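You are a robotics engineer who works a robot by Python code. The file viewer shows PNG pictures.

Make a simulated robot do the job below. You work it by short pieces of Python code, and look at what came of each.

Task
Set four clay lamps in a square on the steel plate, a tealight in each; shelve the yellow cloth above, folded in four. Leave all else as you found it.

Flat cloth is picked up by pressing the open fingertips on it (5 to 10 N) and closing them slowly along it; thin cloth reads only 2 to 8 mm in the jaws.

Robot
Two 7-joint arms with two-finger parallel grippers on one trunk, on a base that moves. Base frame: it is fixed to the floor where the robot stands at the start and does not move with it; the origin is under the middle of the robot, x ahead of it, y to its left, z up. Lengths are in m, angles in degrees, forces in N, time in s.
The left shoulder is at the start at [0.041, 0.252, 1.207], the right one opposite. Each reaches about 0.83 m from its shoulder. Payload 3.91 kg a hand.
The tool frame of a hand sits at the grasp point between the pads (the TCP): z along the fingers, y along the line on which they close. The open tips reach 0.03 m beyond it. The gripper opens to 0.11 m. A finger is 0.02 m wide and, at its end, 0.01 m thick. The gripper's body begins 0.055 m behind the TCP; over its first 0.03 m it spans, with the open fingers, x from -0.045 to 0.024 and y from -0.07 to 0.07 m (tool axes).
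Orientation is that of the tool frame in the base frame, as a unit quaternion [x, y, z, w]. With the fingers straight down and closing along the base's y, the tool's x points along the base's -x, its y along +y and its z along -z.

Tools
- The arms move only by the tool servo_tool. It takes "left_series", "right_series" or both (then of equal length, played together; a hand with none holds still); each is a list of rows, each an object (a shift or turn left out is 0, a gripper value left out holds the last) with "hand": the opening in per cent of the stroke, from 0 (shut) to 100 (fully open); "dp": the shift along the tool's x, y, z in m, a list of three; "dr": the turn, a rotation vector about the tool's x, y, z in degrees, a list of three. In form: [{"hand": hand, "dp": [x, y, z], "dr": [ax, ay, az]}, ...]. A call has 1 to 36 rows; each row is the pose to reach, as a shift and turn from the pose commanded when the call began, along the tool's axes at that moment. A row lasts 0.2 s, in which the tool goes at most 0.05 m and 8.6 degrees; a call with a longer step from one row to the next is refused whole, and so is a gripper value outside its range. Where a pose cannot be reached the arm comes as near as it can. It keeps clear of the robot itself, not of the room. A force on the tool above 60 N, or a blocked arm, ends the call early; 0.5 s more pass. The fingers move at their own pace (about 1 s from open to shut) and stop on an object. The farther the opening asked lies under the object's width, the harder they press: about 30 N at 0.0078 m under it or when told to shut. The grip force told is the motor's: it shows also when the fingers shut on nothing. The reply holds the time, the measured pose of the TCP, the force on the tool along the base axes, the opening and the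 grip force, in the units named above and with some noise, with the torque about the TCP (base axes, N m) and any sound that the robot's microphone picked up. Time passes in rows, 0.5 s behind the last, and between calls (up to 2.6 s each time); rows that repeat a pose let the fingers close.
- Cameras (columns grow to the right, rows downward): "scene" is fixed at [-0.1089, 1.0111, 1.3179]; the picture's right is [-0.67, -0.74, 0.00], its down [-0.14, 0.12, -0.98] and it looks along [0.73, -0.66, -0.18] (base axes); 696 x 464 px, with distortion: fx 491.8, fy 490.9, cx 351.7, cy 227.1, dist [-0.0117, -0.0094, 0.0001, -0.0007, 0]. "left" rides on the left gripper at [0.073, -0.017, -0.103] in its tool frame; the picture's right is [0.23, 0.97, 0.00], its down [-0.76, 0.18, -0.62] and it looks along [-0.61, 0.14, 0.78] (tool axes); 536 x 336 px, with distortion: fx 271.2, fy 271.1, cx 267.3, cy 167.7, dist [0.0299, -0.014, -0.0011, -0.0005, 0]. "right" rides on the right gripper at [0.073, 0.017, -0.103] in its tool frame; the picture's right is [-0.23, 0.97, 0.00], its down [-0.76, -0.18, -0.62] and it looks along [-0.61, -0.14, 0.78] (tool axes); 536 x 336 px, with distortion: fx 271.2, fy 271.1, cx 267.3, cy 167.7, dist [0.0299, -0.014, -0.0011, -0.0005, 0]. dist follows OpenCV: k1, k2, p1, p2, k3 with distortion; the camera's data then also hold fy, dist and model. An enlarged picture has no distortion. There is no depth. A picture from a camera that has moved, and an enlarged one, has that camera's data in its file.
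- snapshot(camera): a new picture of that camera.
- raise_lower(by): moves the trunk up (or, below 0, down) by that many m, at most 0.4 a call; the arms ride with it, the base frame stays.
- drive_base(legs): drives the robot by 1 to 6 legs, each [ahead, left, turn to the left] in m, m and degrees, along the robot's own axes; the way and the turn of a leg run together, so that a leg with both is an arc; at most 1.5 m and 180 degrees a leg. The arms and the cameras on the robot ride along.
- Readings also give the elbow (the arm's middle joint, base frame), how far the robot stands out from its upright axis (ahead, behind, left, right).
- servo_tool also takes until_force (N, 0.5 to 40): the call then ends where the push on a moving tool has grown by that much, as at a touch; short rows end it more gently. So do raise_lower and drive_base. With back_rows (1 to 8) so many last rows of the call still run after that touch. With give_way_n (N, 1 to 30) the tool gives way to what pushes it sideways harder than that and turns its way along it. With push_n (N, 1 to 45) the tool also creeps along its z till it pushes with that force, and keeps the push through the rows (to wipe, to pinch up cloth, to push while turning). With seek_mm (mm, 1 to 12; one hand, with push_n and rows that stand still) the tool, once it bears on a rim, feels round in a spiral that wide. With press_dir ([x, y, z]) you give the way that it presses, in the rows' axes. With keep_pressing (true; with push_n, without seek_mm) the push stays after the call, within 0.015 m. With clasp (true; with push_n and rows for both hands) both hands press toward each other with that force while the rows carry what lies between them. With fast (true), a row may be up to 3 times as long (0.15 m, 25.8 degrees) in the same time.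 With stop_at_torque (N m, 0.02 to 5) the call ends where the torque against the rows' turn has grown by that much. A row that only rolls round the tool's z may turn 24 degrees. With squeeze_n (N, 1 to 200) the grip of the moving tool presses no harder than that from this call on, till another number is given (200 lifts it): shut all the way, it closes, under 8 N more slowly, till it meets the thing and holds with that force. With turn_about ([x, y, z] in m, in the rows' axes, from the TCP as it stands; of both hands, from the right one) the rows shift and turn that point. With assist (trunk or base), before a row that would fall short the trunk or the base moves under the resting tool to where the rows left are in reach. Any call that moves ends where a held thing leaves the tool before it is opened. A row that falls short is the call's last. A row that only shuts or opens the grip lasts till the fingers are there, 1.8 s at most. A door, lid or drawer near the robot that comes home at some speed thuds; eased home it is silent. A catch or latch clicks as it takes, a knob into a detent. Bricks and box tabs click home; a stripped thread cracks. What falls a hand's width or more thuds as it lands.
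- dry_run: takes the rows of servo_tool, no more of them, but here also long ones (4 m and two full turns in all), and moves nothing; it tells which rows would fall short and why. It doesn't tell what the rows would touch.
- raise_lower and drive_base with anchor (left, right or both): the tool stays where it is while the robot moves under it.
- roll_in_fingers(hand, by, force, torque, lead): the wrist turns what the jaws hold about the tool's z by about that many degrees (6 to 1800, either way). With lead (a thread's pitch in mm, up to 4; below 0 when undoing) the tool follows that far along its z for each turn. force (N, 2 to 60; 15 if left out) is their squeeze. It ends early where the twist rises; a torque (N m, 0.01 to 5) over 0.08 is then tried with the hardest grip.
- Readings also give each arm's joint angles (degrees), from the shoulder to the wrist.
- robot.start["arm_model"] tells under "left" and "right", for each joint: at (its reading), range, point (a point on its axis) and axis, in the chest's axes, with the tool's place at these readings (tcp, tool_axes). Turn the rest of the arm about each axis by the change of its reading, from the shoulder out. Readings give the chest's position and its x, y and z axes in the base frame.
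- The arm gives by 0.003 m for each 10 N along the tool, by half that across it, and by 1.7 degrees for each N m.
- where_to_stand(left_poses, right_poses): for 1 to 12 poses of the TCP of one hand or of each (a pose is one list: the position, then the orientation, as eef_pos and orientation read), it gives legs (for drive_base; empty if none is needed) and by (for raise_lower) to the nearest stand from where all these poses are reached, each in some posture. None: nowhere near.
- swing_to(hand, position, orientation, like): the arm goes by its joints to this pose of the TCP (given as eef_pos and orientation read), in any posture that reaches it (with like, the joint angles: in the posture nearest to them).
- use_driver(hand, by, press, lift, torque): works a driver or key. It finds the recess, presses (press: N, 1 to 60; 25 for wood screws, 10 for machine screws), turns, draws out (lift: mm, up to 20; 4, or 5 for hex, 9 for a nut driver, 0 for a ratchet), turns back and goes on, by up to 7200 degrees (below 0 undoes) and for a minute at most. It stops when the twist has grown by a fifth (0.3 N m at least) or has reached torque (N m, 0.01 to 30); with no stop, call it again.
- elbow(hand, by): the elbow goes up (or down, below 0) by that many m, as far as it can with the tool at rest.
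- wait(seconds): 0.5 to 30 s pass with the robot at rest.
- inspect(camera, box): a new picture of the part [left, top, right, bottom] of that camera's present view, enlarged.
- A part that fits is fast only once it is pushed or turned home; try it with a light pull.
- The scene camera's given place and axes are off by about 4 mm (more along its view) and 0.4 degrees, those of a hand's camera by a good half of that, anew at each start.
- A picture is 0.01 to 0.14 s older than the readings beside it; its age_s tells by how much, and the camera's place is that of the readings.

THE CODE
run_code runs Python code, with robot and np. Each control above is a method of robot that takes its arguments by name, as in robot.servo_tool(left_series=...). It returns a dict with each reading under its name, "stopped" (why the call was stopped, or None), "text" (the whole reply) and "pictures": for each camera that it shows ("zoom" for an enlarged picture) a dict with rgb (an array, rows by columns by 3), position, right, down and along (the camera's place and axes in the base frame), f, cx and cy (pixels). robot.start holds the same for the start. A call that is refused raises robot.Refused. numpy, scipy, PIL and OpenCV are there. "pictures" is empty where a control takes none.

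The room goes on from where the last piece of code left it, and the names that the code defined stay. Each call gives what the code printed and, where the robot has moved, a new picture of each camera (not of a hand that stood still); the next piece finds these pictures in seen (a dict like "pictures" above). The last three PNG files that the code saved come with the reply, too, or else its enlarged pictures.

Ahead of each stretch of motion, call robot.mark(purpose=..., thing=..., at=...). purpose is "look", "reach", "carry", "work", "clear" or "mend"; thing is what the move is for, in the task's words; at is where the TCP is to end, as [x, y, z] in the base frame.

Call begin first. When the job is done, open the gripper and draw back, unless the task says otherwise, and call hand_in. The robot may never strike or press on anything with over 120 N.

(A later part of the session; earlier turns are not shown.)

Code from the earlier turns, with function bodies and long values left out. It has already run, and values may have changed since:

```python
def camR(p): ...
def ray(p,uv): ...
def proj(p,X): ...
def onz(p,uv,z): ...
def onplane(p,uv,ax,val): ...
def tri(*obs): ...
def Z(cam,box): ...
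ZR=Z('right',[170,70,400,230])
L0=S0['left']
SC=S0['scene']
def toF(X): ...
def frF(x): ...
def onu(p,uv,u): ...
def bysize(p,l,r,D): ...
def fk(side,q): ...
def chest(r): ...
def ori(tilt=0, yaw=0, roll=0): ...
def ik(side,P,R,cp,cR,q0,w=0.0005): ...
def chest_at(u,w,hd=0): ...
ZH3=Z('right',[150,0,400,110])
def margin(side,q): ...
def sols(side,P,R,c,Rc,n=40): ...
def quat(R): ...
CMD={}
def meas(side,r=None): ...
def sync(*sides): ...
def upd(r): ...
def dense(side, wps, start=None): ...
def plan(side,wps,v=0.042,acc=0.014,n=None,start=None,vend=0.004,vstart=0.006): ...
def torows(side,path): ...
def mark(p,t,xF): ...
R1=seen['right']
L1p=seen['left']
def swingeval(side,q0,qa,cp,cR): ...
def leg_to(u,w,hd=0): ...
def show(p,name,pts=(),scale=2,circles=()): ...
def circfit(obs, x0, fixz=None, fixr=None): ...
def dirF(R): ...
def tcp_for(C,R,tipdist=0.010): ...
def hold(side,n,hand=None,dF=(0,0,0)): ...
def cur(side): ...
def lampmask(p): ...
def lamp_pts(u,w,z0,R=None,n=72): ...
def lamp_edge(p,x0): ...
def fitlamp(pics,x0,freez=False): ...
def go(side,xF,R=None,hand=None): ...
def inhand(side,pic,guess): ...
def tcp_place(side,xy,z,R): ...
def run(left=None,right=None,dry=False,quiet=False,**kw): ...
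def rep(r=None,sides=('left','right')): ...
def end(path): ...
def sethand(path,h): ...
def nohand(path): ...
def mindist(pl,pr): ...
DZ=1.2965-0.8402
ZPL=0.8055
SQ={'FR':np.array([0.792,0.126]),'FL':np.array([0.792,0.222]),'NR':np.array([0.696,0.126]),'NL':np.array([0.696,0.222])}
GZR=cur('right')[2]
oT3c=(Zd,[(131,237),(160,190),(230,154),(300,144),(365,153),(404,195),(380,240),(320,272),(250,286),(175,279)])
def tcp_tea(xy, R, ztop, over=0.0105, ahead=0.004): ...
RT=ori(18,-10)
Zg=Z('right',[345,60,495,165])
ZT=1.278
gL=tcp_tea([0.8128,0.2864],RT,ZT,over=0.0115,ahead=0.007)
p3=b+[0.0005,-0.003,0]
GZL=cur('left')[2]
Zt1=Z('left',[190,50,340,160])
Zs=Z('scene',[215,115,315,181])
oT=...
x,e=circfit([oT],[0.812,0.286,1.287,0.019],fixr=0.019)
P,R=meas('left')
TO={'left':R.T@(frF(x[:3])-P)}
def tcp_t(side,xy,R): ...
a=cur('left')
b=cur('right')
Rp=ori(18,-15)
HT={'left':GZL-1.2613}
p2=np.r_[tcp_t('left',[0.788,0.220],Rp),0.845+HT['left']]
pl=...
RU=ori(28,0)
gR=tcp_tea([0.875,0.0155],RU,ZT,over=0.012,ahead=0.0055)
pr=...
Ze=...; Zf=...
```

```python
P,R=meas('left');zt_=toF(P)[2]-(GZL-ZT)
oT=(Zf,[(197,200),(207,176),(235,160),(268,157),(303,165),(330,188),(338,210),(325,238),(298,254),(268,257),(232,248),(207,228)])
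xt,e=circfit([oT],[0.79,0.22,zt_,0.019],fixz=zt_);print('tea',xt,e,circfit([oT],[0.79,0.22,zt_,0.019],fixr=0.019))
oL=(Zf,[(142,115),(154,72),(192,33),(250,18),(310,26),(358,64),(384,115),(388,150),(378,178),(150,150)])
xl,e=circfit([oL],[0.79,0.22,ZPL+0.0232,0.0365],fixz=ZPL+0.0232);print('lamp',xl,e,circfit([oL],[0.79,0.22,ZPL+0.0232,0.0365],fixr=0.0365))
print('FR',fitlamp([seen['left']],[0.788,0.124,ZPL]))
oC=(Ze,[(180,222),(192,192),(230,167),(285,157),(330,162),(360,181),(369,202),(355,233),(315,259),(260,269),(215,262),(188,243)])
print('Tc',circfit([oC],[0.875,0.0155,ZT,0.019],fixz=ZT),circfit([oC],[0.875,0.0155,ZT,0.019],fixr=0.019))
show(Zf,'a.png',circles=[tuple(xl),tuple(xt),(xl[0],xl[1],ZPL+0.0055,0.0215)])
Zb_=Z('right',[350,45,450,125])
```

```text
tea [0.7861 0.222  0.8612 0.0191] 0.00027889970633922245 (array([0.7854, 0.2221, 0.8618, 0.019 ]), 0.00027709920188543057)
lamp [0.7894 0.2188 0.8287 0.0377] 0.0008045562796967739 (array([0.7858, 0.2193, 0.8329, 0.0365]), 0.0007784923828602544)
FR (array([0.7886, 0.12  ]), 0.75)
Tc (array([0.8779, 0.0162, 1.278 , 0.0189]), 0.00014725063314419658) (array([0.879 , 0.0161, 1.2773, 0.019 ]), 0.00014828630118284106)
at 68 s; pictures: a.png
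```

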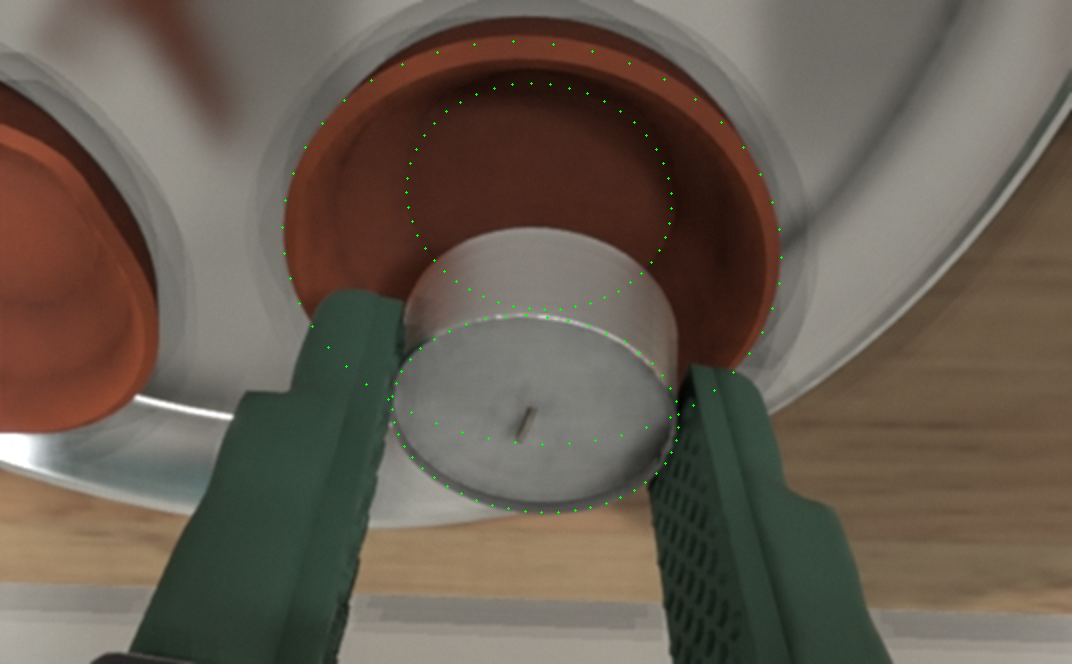

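```python
a=cur('left');p3=a+[0.0025,-0.003,0];p3[2]=0.820+HT['left']
gR=tcp_tea([0.878,0.015],RU,ZT,over=0.0125,ahead=0.0055)
pl=plan('left',[(p3+[0,0,0.012],None,None,0.005),(p3,)],v=0.008,acc=0.003,vend=0.001,vstart=0.003)
pr=plan('right',[(gR+[-0.006,0.0,0.014],RU,None,0.02),(gR,RU)],v=0.02,acc=0.006,vend=0.002,n=len(pl))
print(len(pl),len(pr))
mark('carry','tealight',p3)
r=run(left=pl,right=pr);print('want',p3,gR)
Zf2=Z('left',[150,20,380,190]);Ze2=Z('right',[195,50,345,160])
```

```text
6 6
t 69.9 stopped None
left F [0.7845 0.2197 0.8553] force [-1.6, 0.1, 0.8] w 0.0367 gf 20.4 q [97.6, 9.0, -104.3, 65.8, 72.0, -58.8, 49.7] elb [0.55 0.47 1.14]
right F [0.8671 0.0159 1.2959] force [0.2, 0.0, -0.8] w 0.0608 gf 0.1 q [131.5, 15.3, -85.5, 46.4, 84.2, -88.8, 31.0] elb [ 0.53 -0.12  1.34]
want [0.7839 0.2223 0.8564] [0.8672 0.015  1.2967]
at 70 s; pictures: scene, right, left, 129_zoom.png, 130_zoom.png
```

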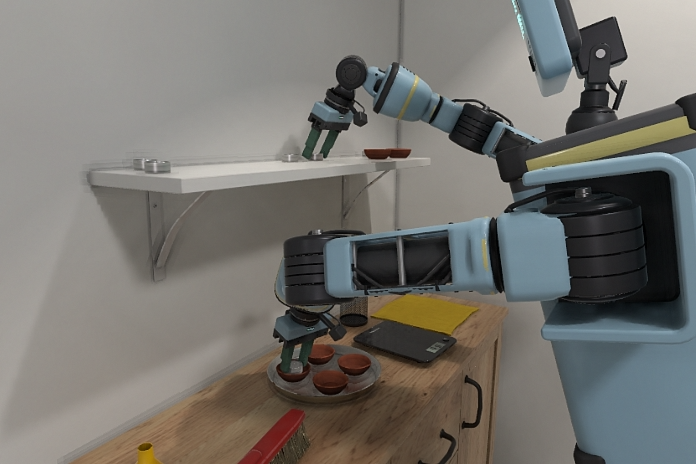

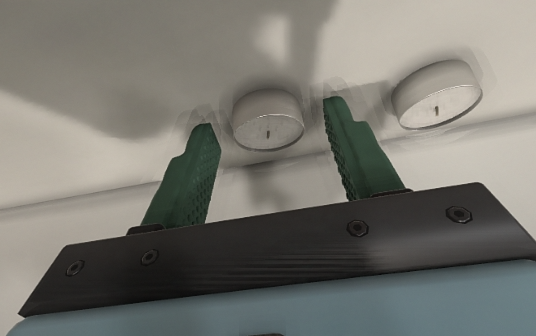

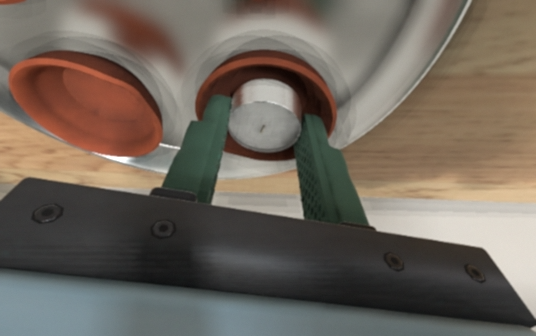

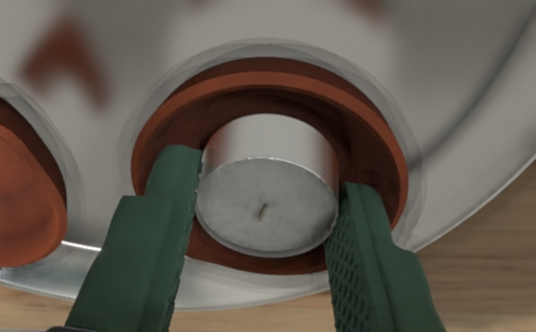

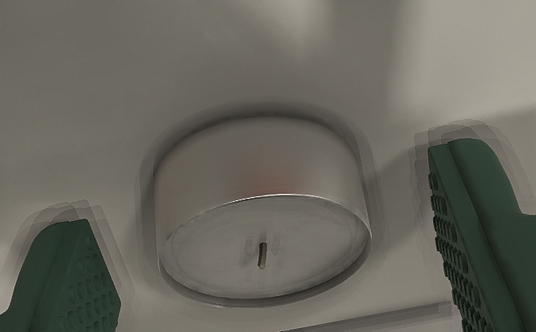

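```python
mark('clear','tealight',cur('left'))
r=run(left=hold('left',3,38),right=hold('right',3,0),squeeze_n=22)
GZR=cur('right')[2];HT['right']=GZR-1.2613
Zf3=Z('left',[150,20,380,190]);Ze3=Z('right',[195,50,345,160])
```

```text
t 71.5 stopped None
left F [0.7844 0.2198 0.8551] force [-0.3, 0.0, -1.2] w 0.0392 gf 0.0 q [97.6, 9.0, -104.3, 65.8, 72.0, -58.8, 49.7] elb [0.55 0.47 1.14]
right F [0.8679 0.0147 1.2959] force [0.2, 0.2, 0.2] w 0.0368 gf 17.9 q [131.5, 14.7, -85.5, 45.3, 84.2, -89.1, 30.4] elb [ 0.53 -0.11  1.34]
at 72 s; pictures: scene, right, 133_zoom.png, 134_zoom.png
```

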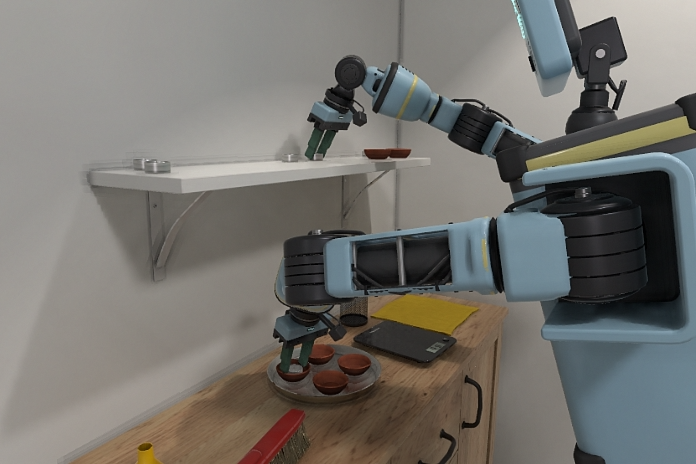

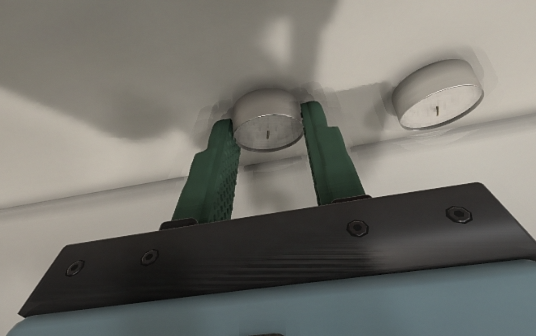

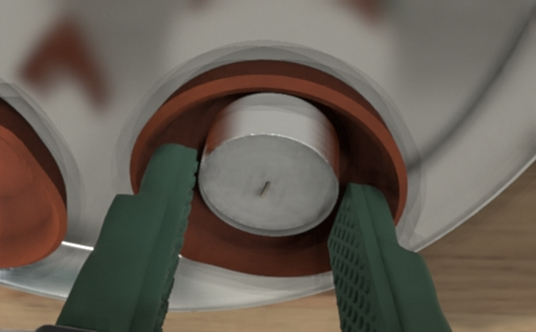

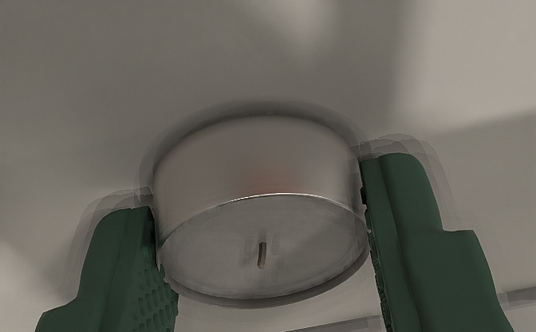

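```python
a=cur('left');b=cur('right')
mark('clear','tealight',a+[0,0,0.014])
r=run(left=sum([go('left',a+[0,0,z],None,35) for z in (0.001,0.004,0.009,0.014)],[]),right=sum([go('right',b+[0,0,z]) for z in (0.002,0.005,0.009,0.012)],[]))
Zf4=Z('left',[150,10,380,180]);Ze4=Z('right',[195,50,345,160]);Zs=Z('scene',[255,325,395,415])
```

```text
t 72.9 stopped None
left F [0.7841 0.2221 0.87  ] force [-0.7, -0.2, -0.2] w 0.038 gf 0.0 q [99.4, 9.4, -104.9, 67.1, 73.6, -59.3, 50.0] elb [0.55 0.47 1.15]
right F [0.8671 0.0151 1.307 ] force [-0.6, 1.2, -0.1] w 0.0368 gf 17.9 q [132.3, 13.5, -85.1, 42.5, 84.3, -90.0, 28.8] elb [ 0.53 -0.11  1.34]
at 73 s; pictures: scene, right, left, 137_zoom.png, 138_zoom.png, 139_zoom.png
```

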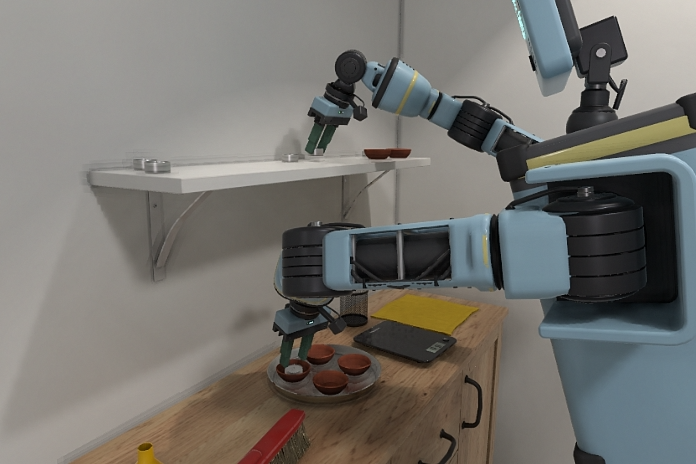

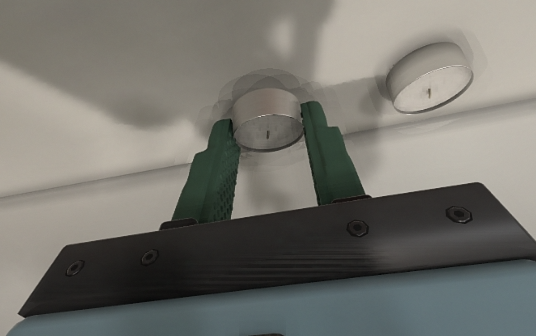

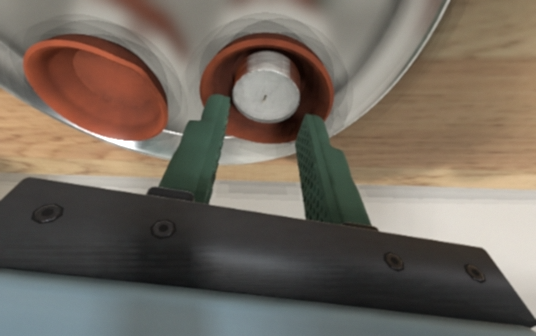

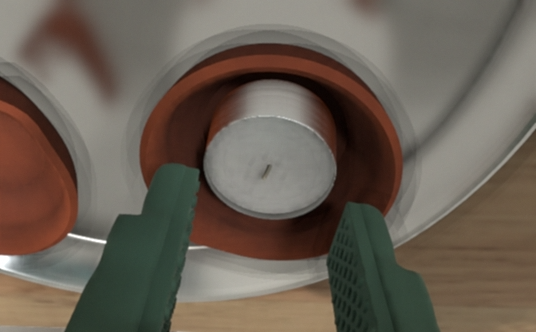

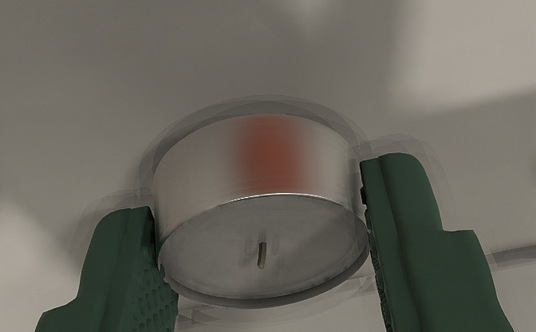

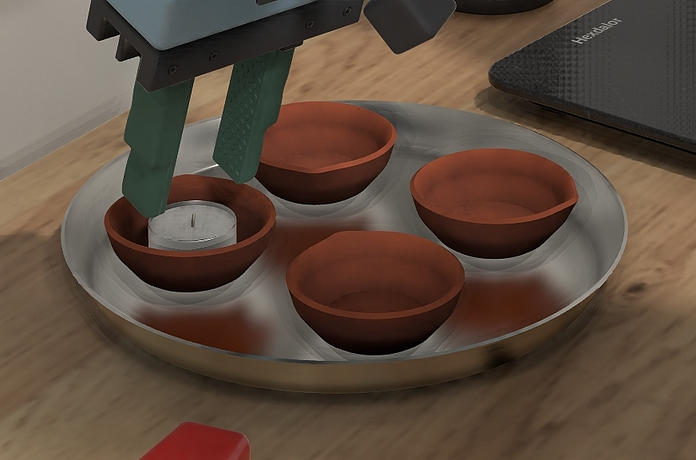

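```python
P,R=meas('right');zt_=toF(P)[2]-(GZR-ZT)
oTR=(Ze4,[(160,262),(172,232),(215,205),(275,193),(325,198),(358,217),(370,243),(355,274),(315,298),(260,308),(205,302),(172,284)])
xt,e=circfit([oTR],[0.878,0.016,zt_,0.019],fixz=zt_);print(xt,e)
TO['right']=R.T@(frF(xt[:3])-P)
a=cur('left');b=cur('right')
Rq=ori(28,15)
p2=np.r_[tcp_t('right',[0.792,0.125],Rq),0.845+HT['right']]
pr=plan('right',[(b+[-0.02,0,0.012],RU,None,0.012),([0.655,0.01,1.32],RU,None,0.05),([0.655,0.03,1.02],ori(28,12),None,0.08),(p2+[-0.02,-0.01,0.03],Rq,None,0.03),(p2,Rq)],v=0.04,acc=0.007,vstart=0.003,vend=0.002)
RT=ori(18,0)
gL=tcp_tea([0.8317,0.5005],RT,ZT,over=0.0115,ahead=0.007)
pl=plan('left',[(a+[-0.008,0.004,0.03],CMD['left'][1],36,0.02),([0.64,0.34,0.99],ori(25,-15),55,0.07),([0.64,0.44,1.345],ori(25,-5),55,0.07),(gL+[-0.025,0.0,0.03],RT,55)],v=0.044,acc=0.012)
pl[:2]=nohand(pl[:2]);pl[2:]=sethand(pl[2:],55)
print(len(pl),len(pr),mindist(pl,pr))
if run(left=pl,right=pr,dry=True):
    mark('carry','tealight',p2);r=run(left=pl,right=pr)
    Ze=Z('left',[200,50,330,150])
    Zf=Z('right',[155,20,385,190])
```

```text
[0.8789 0.0165 1.2891 0.0187] 0.0002509432470801683
21 25 [0.32, 0.31, 0.32, 0.33, 0.34, 0.35, 0.34, 0.31, 0.28, 0.27, 0.26, 0.28, 0.3, 0.33, 0.38, 0.41, 0.43, 0.44, 0.45, 0.45, 0.45, 0.45, 0.45, 0.45, 0.45]
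dry 25 every row is in reach
t 78.4 stopped None
left F [0.8017 0.4999 1.3278] force [0.0, 0.0, 0.4] w 0.0601 gf 0.0 q [139.5, 30.4, -92.2, 52.9, 96.2, -100.3, 22.4] elb [0.49 0.59 1.36]
right F [0.7817 0.1204 0.8795] force [0.2, -0.7, 0.1] w 0.0368 gf 17.5 q [97.9, 21.2, -102.3, 82.7, 57.1, -56.4, 59.9] elb [ 0.54 -0.15  1.14]
at 78 s; pictures: scene, right, left, 143_zoom.png, 144_zoom.png
```

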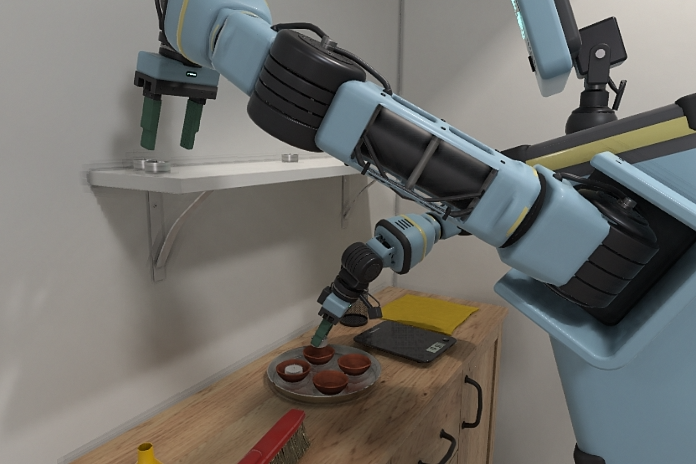

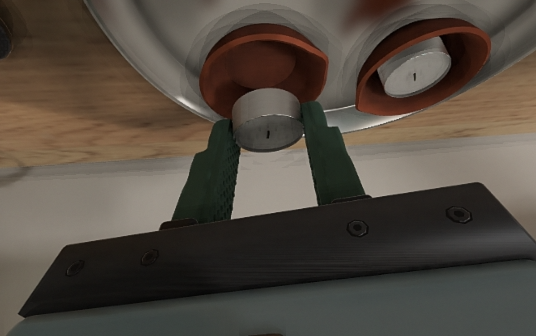

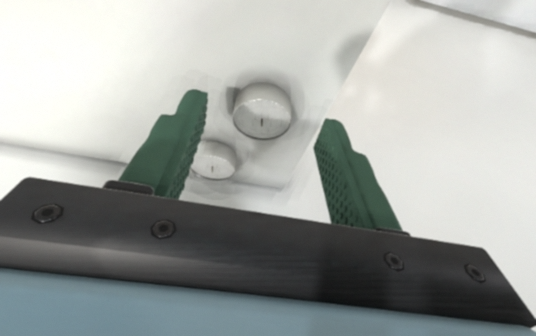

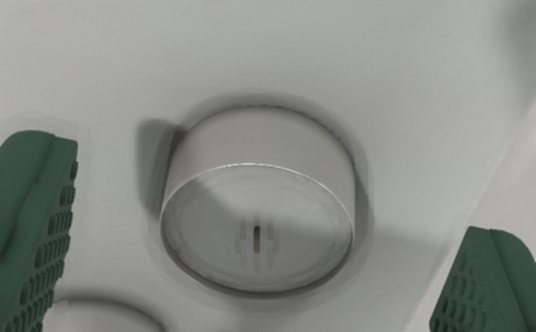

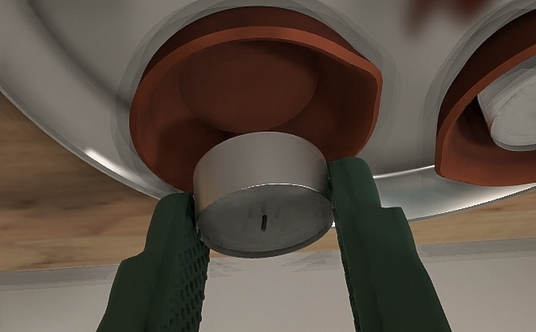

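```python
xl,e=fitlamp([Zf],[0.792,0.125,ZPL]);print('lamp sil',xl,e)
oF=(Zf,[(182,95),(190,68),(225,48),(270,44),(305,56),(318,80),(305,108),(275,127),(215,130),(190,115)])
print('floor',circfit([oF],[0.792,0.125,ZPL+0.0055,0.0215],fixz=ZPL+0.0055))
oL=(Zf,[(130,122),(140,82),(175,50),(225,30),(270,26),(315,35),(376,130),(360,155),(170,183),(140,155)])
xl2,e=circfit([oL],[0.79,0.125,ZPL+0.0232,0.0365],fixz=ZPL+0.0232);print('rim',xl2,e)
P,R=meas('right');xt=toF(P+R@TO['right']);print('tea',xt)
oT=(Ze,[(160,226),(172,193),(208,170),(250,163),(298,172),(338,198),(356,235),(343,268),(305,291),(260,298),(212,289),(175,261)])
x1,e=circfit([oT],[0.83,0.5,ZT,0.019],fixz=ZT);print('T1',x1,e)
```

```text
lamp sil [0.7937 0.1259] 0.61
floor (array([0.7969, 0.1261, 0.811 , 0.0207]), 0.0008372402502444079)
rim [0.7945 0.1264 0.8287 0.037 ] 0.00042372030424008694
tea [0.7927 0.1248 0.8615]
T1 [0.831  0.5003 1.278  0.0191] 0.00016707448520083065
at 78 s; pictures: none, as the robot has not moved
```

```python
sn=robot.snapshot(camera='right');print([k for k in sn.keys()],sn['text'])
def campose(side,p):
    off=np.array([0.073,-0.017 if side=='left' else 0.017,-0.103]);P,R=meas(side);return toF(p['position']-R@off)
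print(campose('right',sn['pictures']['right']),cur('right'),campose('left',Ze),cur('left'))
b=cur('right');p3=b+[0.0015,0.0012,0];p3[2]=0.824+HT['right']
gL=tcp_tea([0.831,0.502],RT,ZT,over=0.0110,ahead=0.007)
pr=plan('right',[(p3+[0,0,0.010],None,None,0.005),(p3,)],v=0.008,acc=0.003,vend=0.001,vstart=0.003,n=6)
pl=plan('left',[(gL+[-0.005,0.0,0.014],RT,None,0.02),(gL,RT)],v=0.02,acc=0.006,vend=0.002,n=len(pr))
mark('carry','tealight',p3)
r=run(left=pl,right=pr);print('want',gL,p3)
Zf2=Z('right',[155,20,385,190])
```

```text
['stopped', 'text', 'taken', 'pictures'] taken
[0.7818 0.1217 0.8799] [0.7817 0.1204 0.8795] [0.8016 0.5003 1.3264] [0.8017 0.4999 1.3278]
t 80.0 stopped None
left F [0.8217 0.5007 1.2994] force [0.2, -0.3, -0.5] w 0.0601 gf 0.1 q [136.2, 29.1, -92.2, 49.9, 94.6, -97.5, 21.0] elb [0.5  0.58 1.35]
right F [0.7834 0.1221 0.86  ] force [-0.2, 0.1, -0.2] w 0.0368 gf 17.3 q [95.6, 20.0, -102.5, 79.9, 55.7, -54.7, 59.6] elb [ 0.54 -0.14  1.13]
want [0.8242 0.502  1.2986] [0.7832 0.1216 0.8586]
at 80 s; pictures: scene, right, left, 148_zoom.png
```

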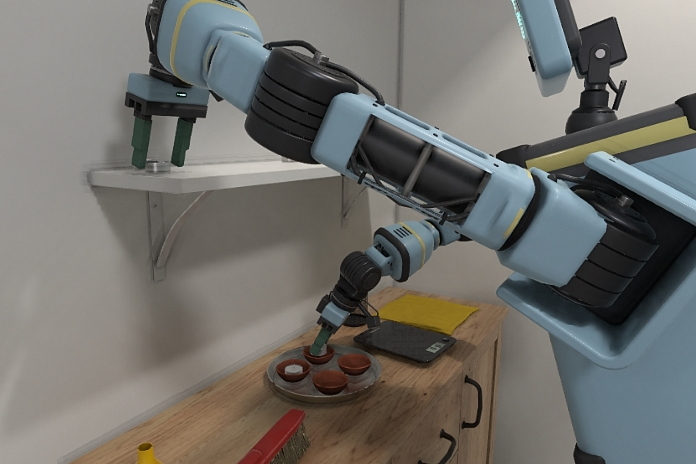

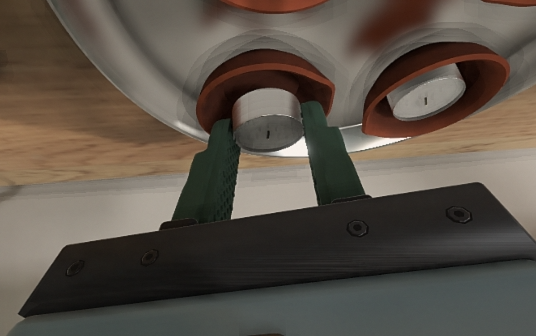

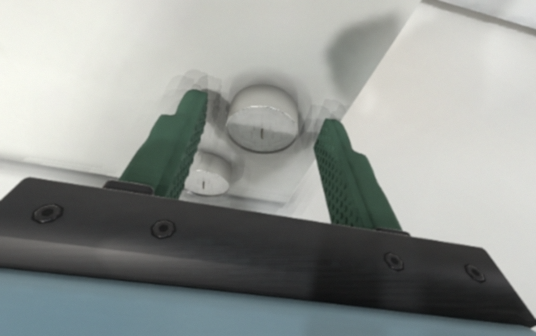

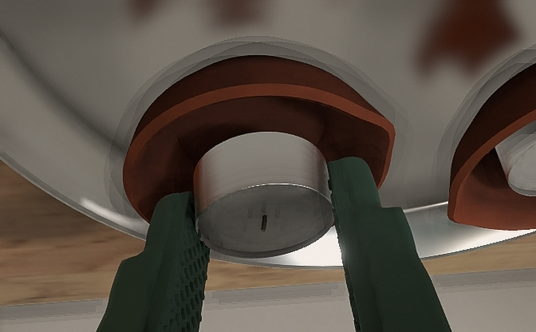

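```python
mark('reach','tealight',gL)
r=run(left=hold('left',3,0,(0.0015,0.0008,-0.0008)),right=hold('right',1,None,(0,0,-0.001))+hold('right',2,37,(0,0,-0.001)),squeeze_n=22)
GZL=cur('left')[2];HT['left']=GZL-1.2613
Zf3=Z('right',[155,20,385,190]);Ze3=Z('left',[190,50,340,160])
```

```text
t 80.9 stopped None
left F [0.8244 0.5026 1.2993] force [0.0, 0.1, 0.2] w 0.0367 gf 14.0 q [136.0, 28.7, -92.1, 48.9, 94.5, -97.4, 20.5] elb [0.5  0.58 1.35]
right F [0.7826 0.1222 0.8581] force [-0.4, 0.4, 0.0] w 0.0408 gf 0.0 q [95.3, 20.2, -102.6, 80.2, 54.8, -54.3, 60.2] elb [ 0.54 -0.15  1.13]
at 81 s; pictures: scene, right, left, 151_zoom.png, 152_zoom.png
```

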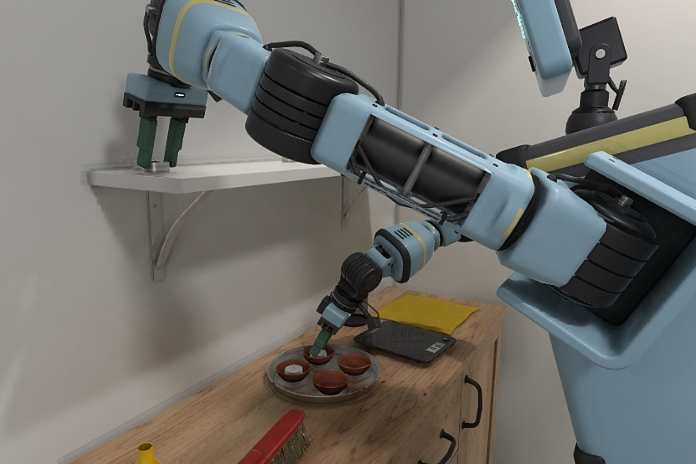

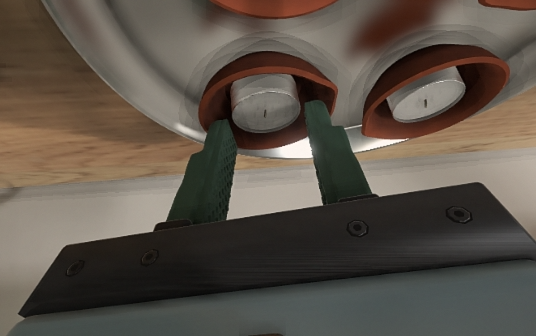

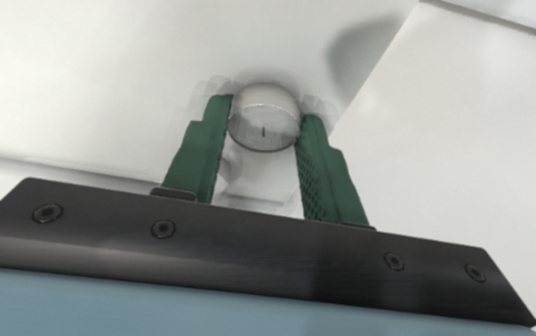

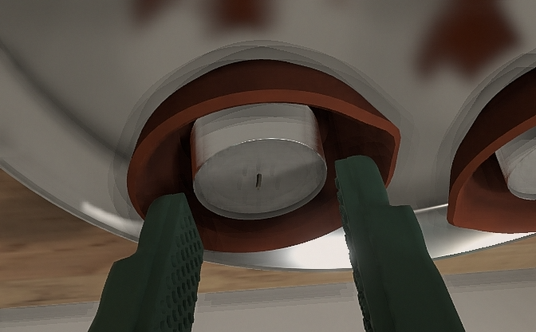

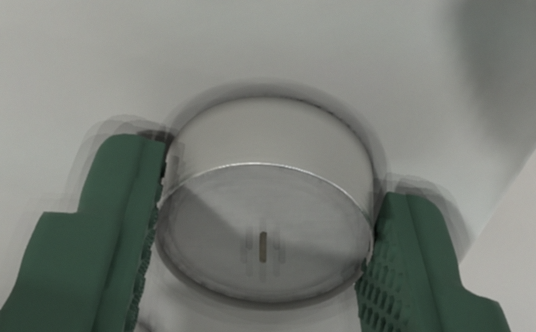

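```python
a=cur('left');b=cur('right')
mark('carry','tealight',a+[0,0,0.012])
r=run(left=sum([go('left',a+[0,0,z]) for z in (0.001,0.004,0.008,0.012)],[]),right=sum([go('right',b+[0,0,z]) for z in (0.002,0.007,0.014,0.02)],[]))
Ze4=Z('left',[190,50,340,160])
P,R=meas('left');zt_=toF(P)[2]-(GZL-ZT)
oT=(Ze4,[(156,226),(170,193),(210,170),(258,163),(310,172),(352,200),(373,240),(360,275),(322,300),(275,308),(220,298),(176,268)])
xt,e=circfit([oT],[0.83,0.5,zt_,0.019],fixz=zt_);print(xt,e)
show(Ze4,'a.png',circles=[tuple(xt)])
```

```text
t 82.1 stopped None
left F [0.8234 0.5006 1.3107] force [-0.1, 0.4, -0.4] w 0.0367 gf 18.0 q [136.8, 27.3, -91.6, 46.0, 94.4, -98.6, 18.7] elb [0.5  0.57 1.36]
right F [0.7829 0.1235 0.8784] force [-0.8, -0.2, -0.4] w 0.0408 gf 0.1 q [97.0, 21.1, -101.5, 82.3, 56.0, -56.3, 59.8] elb [ 0.54 -0.15  1.14]
[0.8329 0.4999 1.2894 0.0189] 0.00018113976056640922
at 82 s; pictures: scene, right, left, a.png
```

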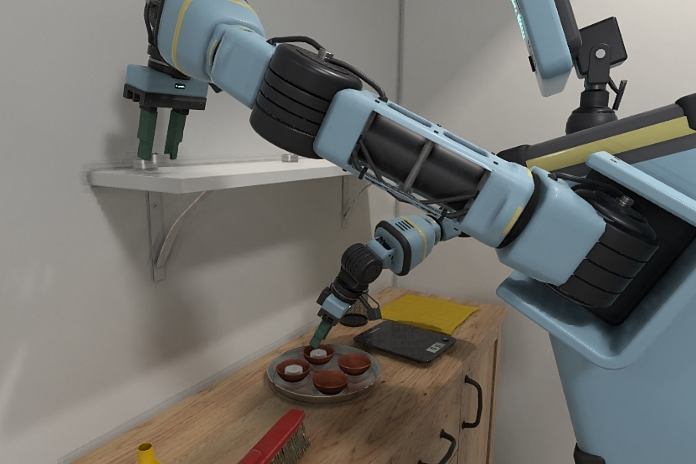

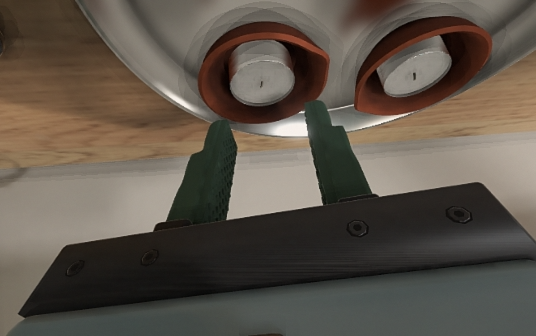

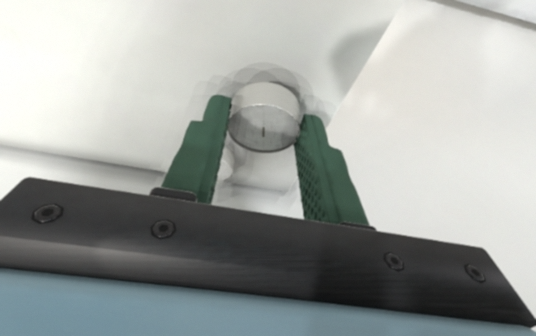

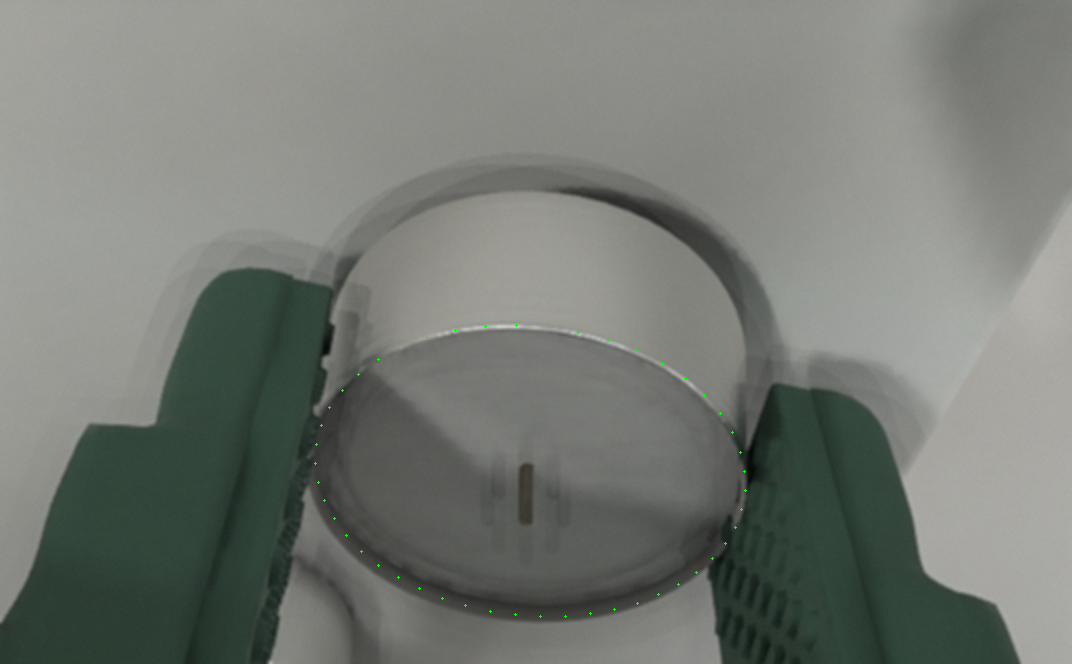

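```python
TO['left']=R.T@(frF(xt[:3])-P)
a=cur('left');b=cur('right')
Rp=ori(18,-15)
p2=np.r_[tcp_t('left',[0.692,0.220],Rp),0.845+HT['left']]
pl=plan('left',[(a+[-0.02,-0.004,0.010],RT,None,0.012),([0.655,0.44,1.32],ori(22,-5),None,0.05),([0.655,0.30,1.02],ori(20,-15),None,0.08),(p2+[-0.005,0.01,0.03],Rp,None,0.03),(p2,Rp)],v=0.04,acc=0.007,vstart=0.003,vend=0.002)
RU=ori(32,10)
gR=tcp_tea([0.885,0.103],RU,ZT,over=0.0125,ahead=0.005)
pr=plan('right',[(b+[-0.03,-0.012,0.03],CMD['right'][1],40,0.02),([0.64,0.02,1.0],ori(30,12),55,0.07),([0.64,0.04,1.345],ori(32,10),55,0.07),(gR+[-0.03,-0.005,0.03],RU,55)],v=0.044,acc=0.012)
pr=sethand(pr,55)
print(len(pl),len(pr),mindist(pl,pr))
if run(left=pl,right=pr,dry=True) and run(right=pr+plan('right',[(gR,RU)],start=end(pr)),dry=True):
    mark('carry','tealight',p2);r=run(left=pl,right=pr)
    Ze=Z('right',[205,55,335,150])
    Zf=Z('left',[150,10,380,180])
```

```text
24 21 [0.44, 0.44, 0.44, 0.44, 0.43, 0.41, 0.37, 0.32, 0.28, 0.25, 0.23, 0.22, 0.23, 0.25, 0.26, 0.27, 0.28, 0.3, 0.31, 0.32, 0.33, 0.33, 0.34, 0.34]
dry 24 every row is in reach
dry 25 every row is in reach
t 87.4 stopped None
left F [0.6823 0.2233 0.8821] force [0.1, 0.0, -0.9] w 0.0367 gf 17.5 q [103.2, 17.5, -108.7, 95.7, 64.7, -63.8, 72.5] elb [0.55 0.52 1.17]
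right F [0.8437 0.0957 1.3261] force [0.5, 0.0, -0.3] w 0.0606 gf 0.2 q [133.8, 11.0, -83.7, 50.3, 86.3, -86.7, 30.2] elb [ 0.52 -0.09  1.36]
at 87 s; pictures: scene, right, left, 160_zoom.png, 161_zoom.png
```

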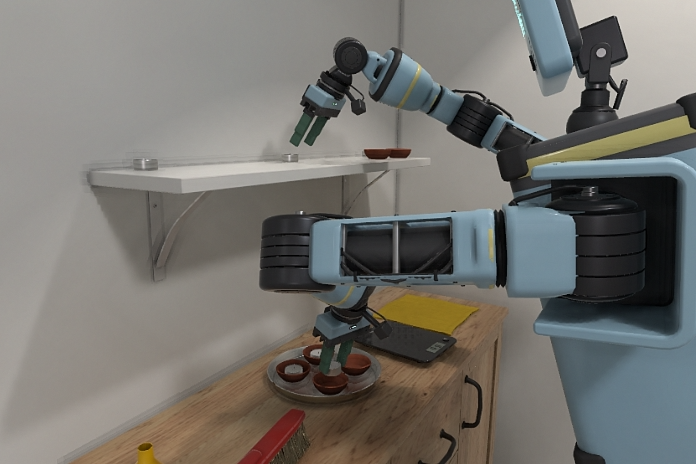

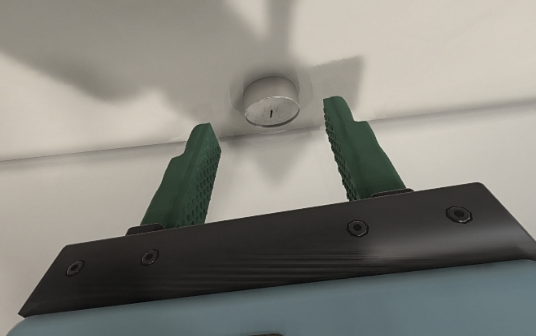

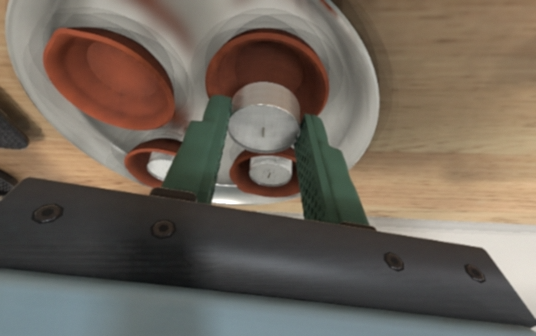

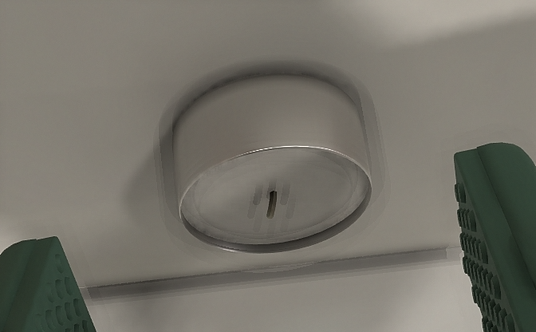

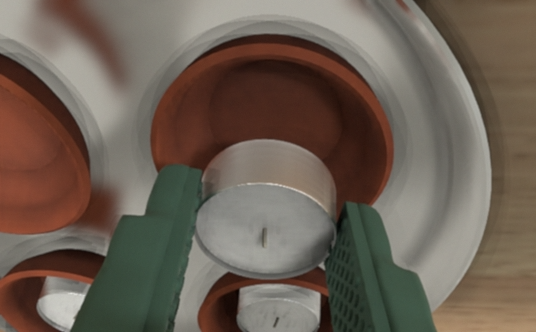

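```python
oL=(Zf,[(151,140),(163,98),(200,60),(255,44),(315,52),(362,88),(389,140),(392,170),(380,200),(157,170)])
xl,e=circfit([oL],[0.69,0.22,ZPL+0.0232,0.0365],fixz=ZPL+0.0232);print('rim',xl,e,fitlamp([Zf],[0.692,0.22,ZPL]))
P,R=meas('left');xt=toF(P+R@TO['left']);print('tea',xt)
oC=(Ze,[(179,208),(192,180),(235,155),(290,146),(335,151),(364,170),(372,190),(357,218),(315,243),(260,253),(215,246),(188,229)])
xb,e=circfit([oC],[0.885,0.103,ZT,0.019],fixz=ZT);print('Tb',xb,e)
d=xl[:2]-[0.0005,0]-xt[:2];print(d)
assert np.linalg.norm(d)<0.007 and abs(xb[3]-0.019)<0.0008
a=cur('left');p3=a+[d[0],d[1],0];p3[2]=0.8225+HT['left']
gR=tcp_tea([xb[0],xb[1]-0.001],RU,ZT,over=0.0125,ahead=0.005)
pl=plan('left',[(p3+[0,0,0.010],None,None,0.005),(p3,)],v=0.008,acc=0.003,vend=0.001,vstart=0.003,n=6)
pr=plan('right',[(gR+[-0.006,0.0,0.014],RU,None,0.02),(gR,RU)],v=0.02,acc=0.006,vend=0.002,n=len(pl))
pl+=[(pl[-1][0],pl[-1][1],h) for h in (None,37,37,37)];pr+=[(pr[-1][0],pr[-1][1],h) for h in (None,0,0,0)]
mark('carry','tealight',p3)
r=run(left=pl,right=pr,squeeze_n=24);print('want',p3,gR)
GZR=cur('right')[2];HT['right']=GZR-1.2613
Zf2=Z('left',[150,20,380,190]);Ze2=Z('right',[195,50,345,160])
```

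```text
rim [0.6929 0.2188 0.8287 0.0373] 0.0006703086792457931 (array([0.6914, 0.2188]), 0.47)
tea [0.6912 0.22   0.8608]
Tb [0.8865 0.1042 1.278  0.0188] 0.00019362790146393197
[ 0.0012 -0.0012]
t 90.2 stopped None
left F [0.6852 0.2206 0.8608] force [-0.4, -0.1, 0.2] w 0.0406 gf 0.0 q [100.7, 16.6, -109.3, 93.2, 62.9, -62.3, 72.2] elb [0.55 0.51 1.16]
right F [0.8726 0.1023 1.2955] force [-0.2, -0.8, 0.7] w 0.0365 gf 24.0 q [130.6, 6.5, -84.0, 41.4, 84.5, -83.5, 26.1] elb [ 0.53 -0.07  1.34]
want [0.6835 0.222  0.8605] [0.8743 0.101  1.2962]
at 90 s; pictures: scene, right, left, 164_zoom.png, 165_zoom.png
```

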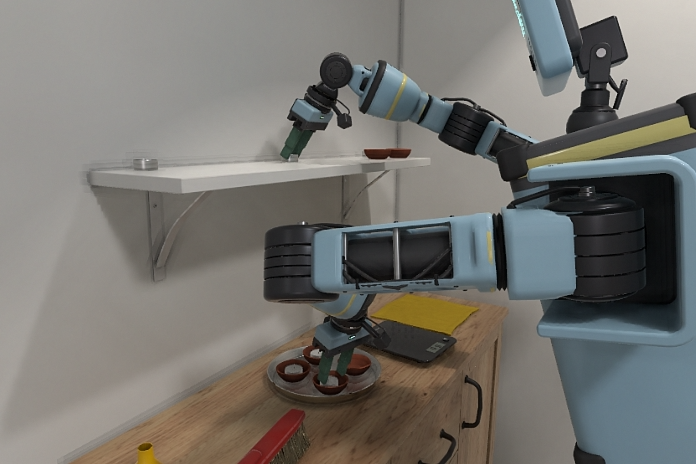

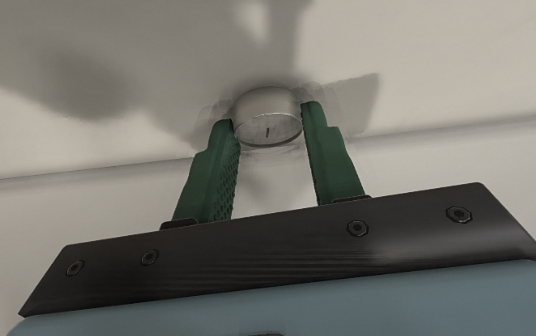

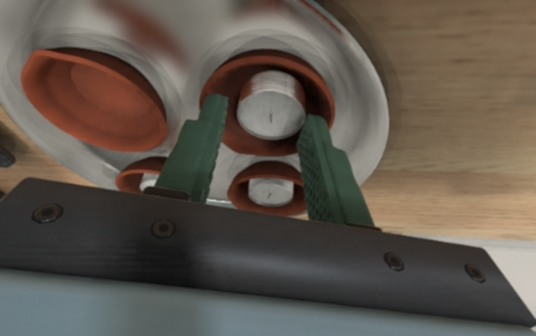

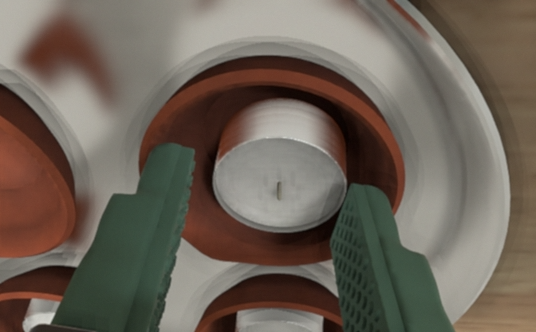

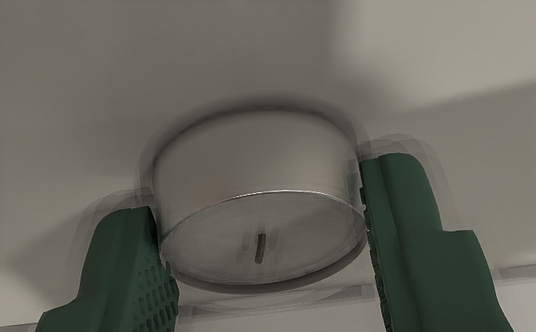

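```python
def vline(obs):
    A=[];b=[]
    for p,uv in obs:
        o,v=ray(p,uv);o=toF(o);v=toF(v);n=np.array([-v[1],v[0]]);n/=np.linalg.norm(n);A.append(n);b.append(n@o[:2])
    return np.linalg.lstsq(np.array(A),np.array(b),rcond=None)[0]
print('corner',vline([(R1,(230,100)),(R1,(238,200)),(SC,(398,200)),(SC,(400,60))]))
print('corner from R1 at u=.945',toF(onu(R1,(232,130),0.945)),toF(onu(R1,(232,130),0.93)))
print('side wall floor',[toF(onz(ZH3,uv,0)) for uv in [(107,152),(60,95),(15,35)]],[toF(onz(L0,uv,0)) for uv in [(108,42),(98,15)]])
print('cloth',[toF(onz(ZR,uv,0.806)) for uv in [(183,290),(100,191),(244,124),(313,243)]])
print('table corner',toF(onz(ZR,(47,163),0.804)),toF(onz(R1,(245,71),0.804)))
print('cloth R1',toF(onz(R1,(245,42),0.806)))
print('bracket',toF(onu(R1,(349,108),0.94)),toF(onu(L1p,(118,43),0.94)),toF(onu(L1p,(440,63),0.94)))
c,Rc=chest_at(0.185,-0.06)
print('right')
for o in sorted(sols('right',frF([0.70,-0.375,0.835]),ori(0,90),c,Rc,50),key=lambda o:o[2][2])[::2]: print('  ',o)
print('left')
for o in sorted(sols('left',frF([0.70,-0.235,0.835]),ori(15,-90),c,Rc,30),key=lambda o:o[2][2])[::2]: print('  ',o)
```

```text
corner [ 0.9459 -0.5804]
corner from R1 at u=.945 [ 0.945  -0.5813  0.9801] [ 0.93   -0.5718  0.9906]
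side wall floor [array([ 0.4921, -0.5699,  0.    ]), array([ 0.3306, -0.5822,  0.    ]), array([ 0.1843, -0.5849,  0.    ])] [array([ 0.5339, -0.5766,  0.    ]), array([ 0.4199, -0.5727,  0.    ])]
cloth [array([ 0.827 , -0.4407,  0.806 ]), array([ 0.5819, -0.4311,  0.806 ]), array([ 0.5873, -0.1871,  0.806 ]), array([ 0.8374, -0.1973,  0.806 ])]
table corner [ 0.5041 -0.4673  0.804 ] [ 0.9238 -0.5012  0.804 ]
cloth R1 [ 0.8267 -0.4399  0.806 ]
bracket [ 0.94   -0.2297  1.0526] [ 0.94   -0.2354  1.0493] [0.94   0.4244 1.0494]
right
   (2, array([  46.,   13.,   -4.,   86.,   14., -113.,  -87.]), array([ 0.41, -0.38,  0.93]))
   (0, array([  46.,   14.,   -5.,   86., -164.,  112.,   94.]), array([ 0.41, -0.39,  0.93]))
   (6, array([  52.,  -14.,   28.,   86.,  -27., -109., -118.]), array([ 0.43, -0.25,  0.95]))
   (5, array([  48.,   21.,  -14.,   86.,   26., -110.,  -78.]), array([ 0.41, -0.42,  0.95]))
   (0, array([  59.,  -23.,   44.,   86.,  -43., -102., -129.]), array([ 0.45, -0.2 ,  0.98]))
   (17, array([ 57.,  37., -39.,  86.,  50., -98., -62.]), array([ 0.42, -0.5 ,  1.  ]))
   (29, array([ 71.,  45., -64.,  86.,  65., -86., -55.]), array([ 0.44, -0.53,  1.06]))
   (36, array([  79.,   47.,  -78.,   86., -109.,   79.,  128.]), array([ 0.45, -0.54,  1.09]))
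   (42, array([  89.,   48.,  -92.,   86., -102.,   72.,  130.]), array([ 0.46, -0.54,  1.12]))
   (42, array([  91.,   48.,  -96.,   86., -101.,   71.,  130.]), array([ 0.46, -0.54,  1.13]))
   (27, array([ 107.,   44., -120.,   86.,  -89.,   59.,  131.]), array([ 0.48, -0.53,  1.18]))
   (3, array([118., -20., 141.,  86.,  72.,  44.,  36.]), array([ 0.55, -0.21,  1.24]))
   (1, array([-59., 146.,  33.,  86., 110., -43., -53.]), array([ 0.51, -0.48,  1.24]))
   (1, array([-59., 146.,  33.,  86., 111., -42., -53.]), array([ 0.51, -0.48,  1.24]))
   (1, array([121., -17., 146.,  86.,  67.,  41.,  39.]), array([ 0.55, -0.23,  1.25]))
   (0, array([121., -17., 147.,  86.,  66.,  40.,  39.]), array([ 0.55, -0.23,  1.25]))
   (0, array([-59., 147.,  32.,  86., -69.,  42., 127.]), array([ 0.51, -0.48,  1.25]))
left
   (0, array([  81.,  -23.,  -72.,   30., -117.,   70.,  139.]), array([0.49, 0.04, 1.08]))
   (0, array([ 81., -23., -72.,  30.,  63., -70., -41.]), array([0.49, 0.04, 1.08]))
   (0, array([ 81., -23., -72.,  30.,  63., -70., -41.]), array([0.49, 0.04, 1.08]))
   (0, array([  83.,  -23.,  -77.,   30., -112.,   69.,  140.]), array([0.5 , 0.04, 1.08]))
   (1, array([ 84., -22., -81.,  30.,  72., -68., -40.]), array([0.5 , 0.04, 1.09]))
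   (0, array([  92.,  -23., -108.,   30.,  102.,  -59.,  -39.]), array([0.51, 0.04, 1.12]))
   (0, array([  92.,  -23., -108.,   30.,  102.,  -59.,  -39.]), array([0.51, 0.04, 1.12]))
at 90 s; pictures: none, as the robot has not moved
```

```python
print('funnel',[toF(onz(SC,(147,447),z)).round(2) for z in (0.88,0.92,0.96)])
P,R=meas('right')
oTR=(Ze2,[(160,252),(175,224),(220,199),(275,190),(325,195),(356,210),(368,232),(355,260),(315,283),(260,293),(205,288),(172,272)])
xt,e=circfit([oTR],[0.886,0.104,ZT,0.019],fixz=ZT);print(xt,e)
TO['right']=R.T@(frF(xt[:3])-P)
a=cur('left');b=cur('right')
Rq=ori(32,15)
p2=np.r_[tcp_t('right',[0.696,0.126],Rq),0.845+HT['right']]
pr=plan('right',[(b+[-0.002,0,0.018],RU,None,0.012),([0.655,0.05,1.32],RU,None,0.05),([0.655,0.06,1.02],ori(32,14),None,0.08),(p2+[-0.005,-0.01,0.03],Rq,None,0.03),(p2,Rq)],v=0.04,acc=0.006,vstart=0.002,vend=0.002)
park=[0.70,0.44,1.0]
pl=plan('left',[(a+[-0.003,0.002,0.035],CMD['left'][1],None,0.015),(park,ori(65,-10))],v=0.035,acc=0.008,vstart=0.004)
print(len(pl),len(pr),mindist(pl,pr))
if run(left=pl,right=pr,dry=True):
    mark('carry','tealight',p2);r=run(left=pl,right=pr)
    Zf=Z('right',[155,20,385,190])
```

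```text
funnel [array([0.76, 0.61, 0.88]), array([0.71, 0.65, 0.92]), array([0.66, 0.68, 0.96])]
[0.8837 0.103  1.278  0.0184] 0.00031392722826657955
14 25 [0.35, 0.34, 0.33, 0.33, 0.34, 0.35, 0.36, 0.36, 0.35, 0.34, 0.32, 0.31, 0.3, 0.29, 0.28, 0.27, 0.26, 0.25, 0.24, 0.24, 0.24, 0.23, 0.23, 0.23, 0.23]
dry 25 every row is in reach
t 95.5 stopped None
left F [0.6997 0.4414 1.0016] force [-0.2, -0.9, 0.1] w 0.0406 gf 0.1 q [103.7, 63.6, -110.5, 128.8, 0.7, -54.3, 94.3] elb [0.39 0.73 1.18]
right F [0.6859 0.1208 0.8808] force [1.1, -0.7, -0.9] w 0.0365 gf 24.0 q [96.6, 28.4, -105.5, 107.4, 39.9, -64.3, 80.2] elb [ 0.52 -0.19  1.14]
at 96 s; pictures: scene, right, left, 169_zoom.png
```

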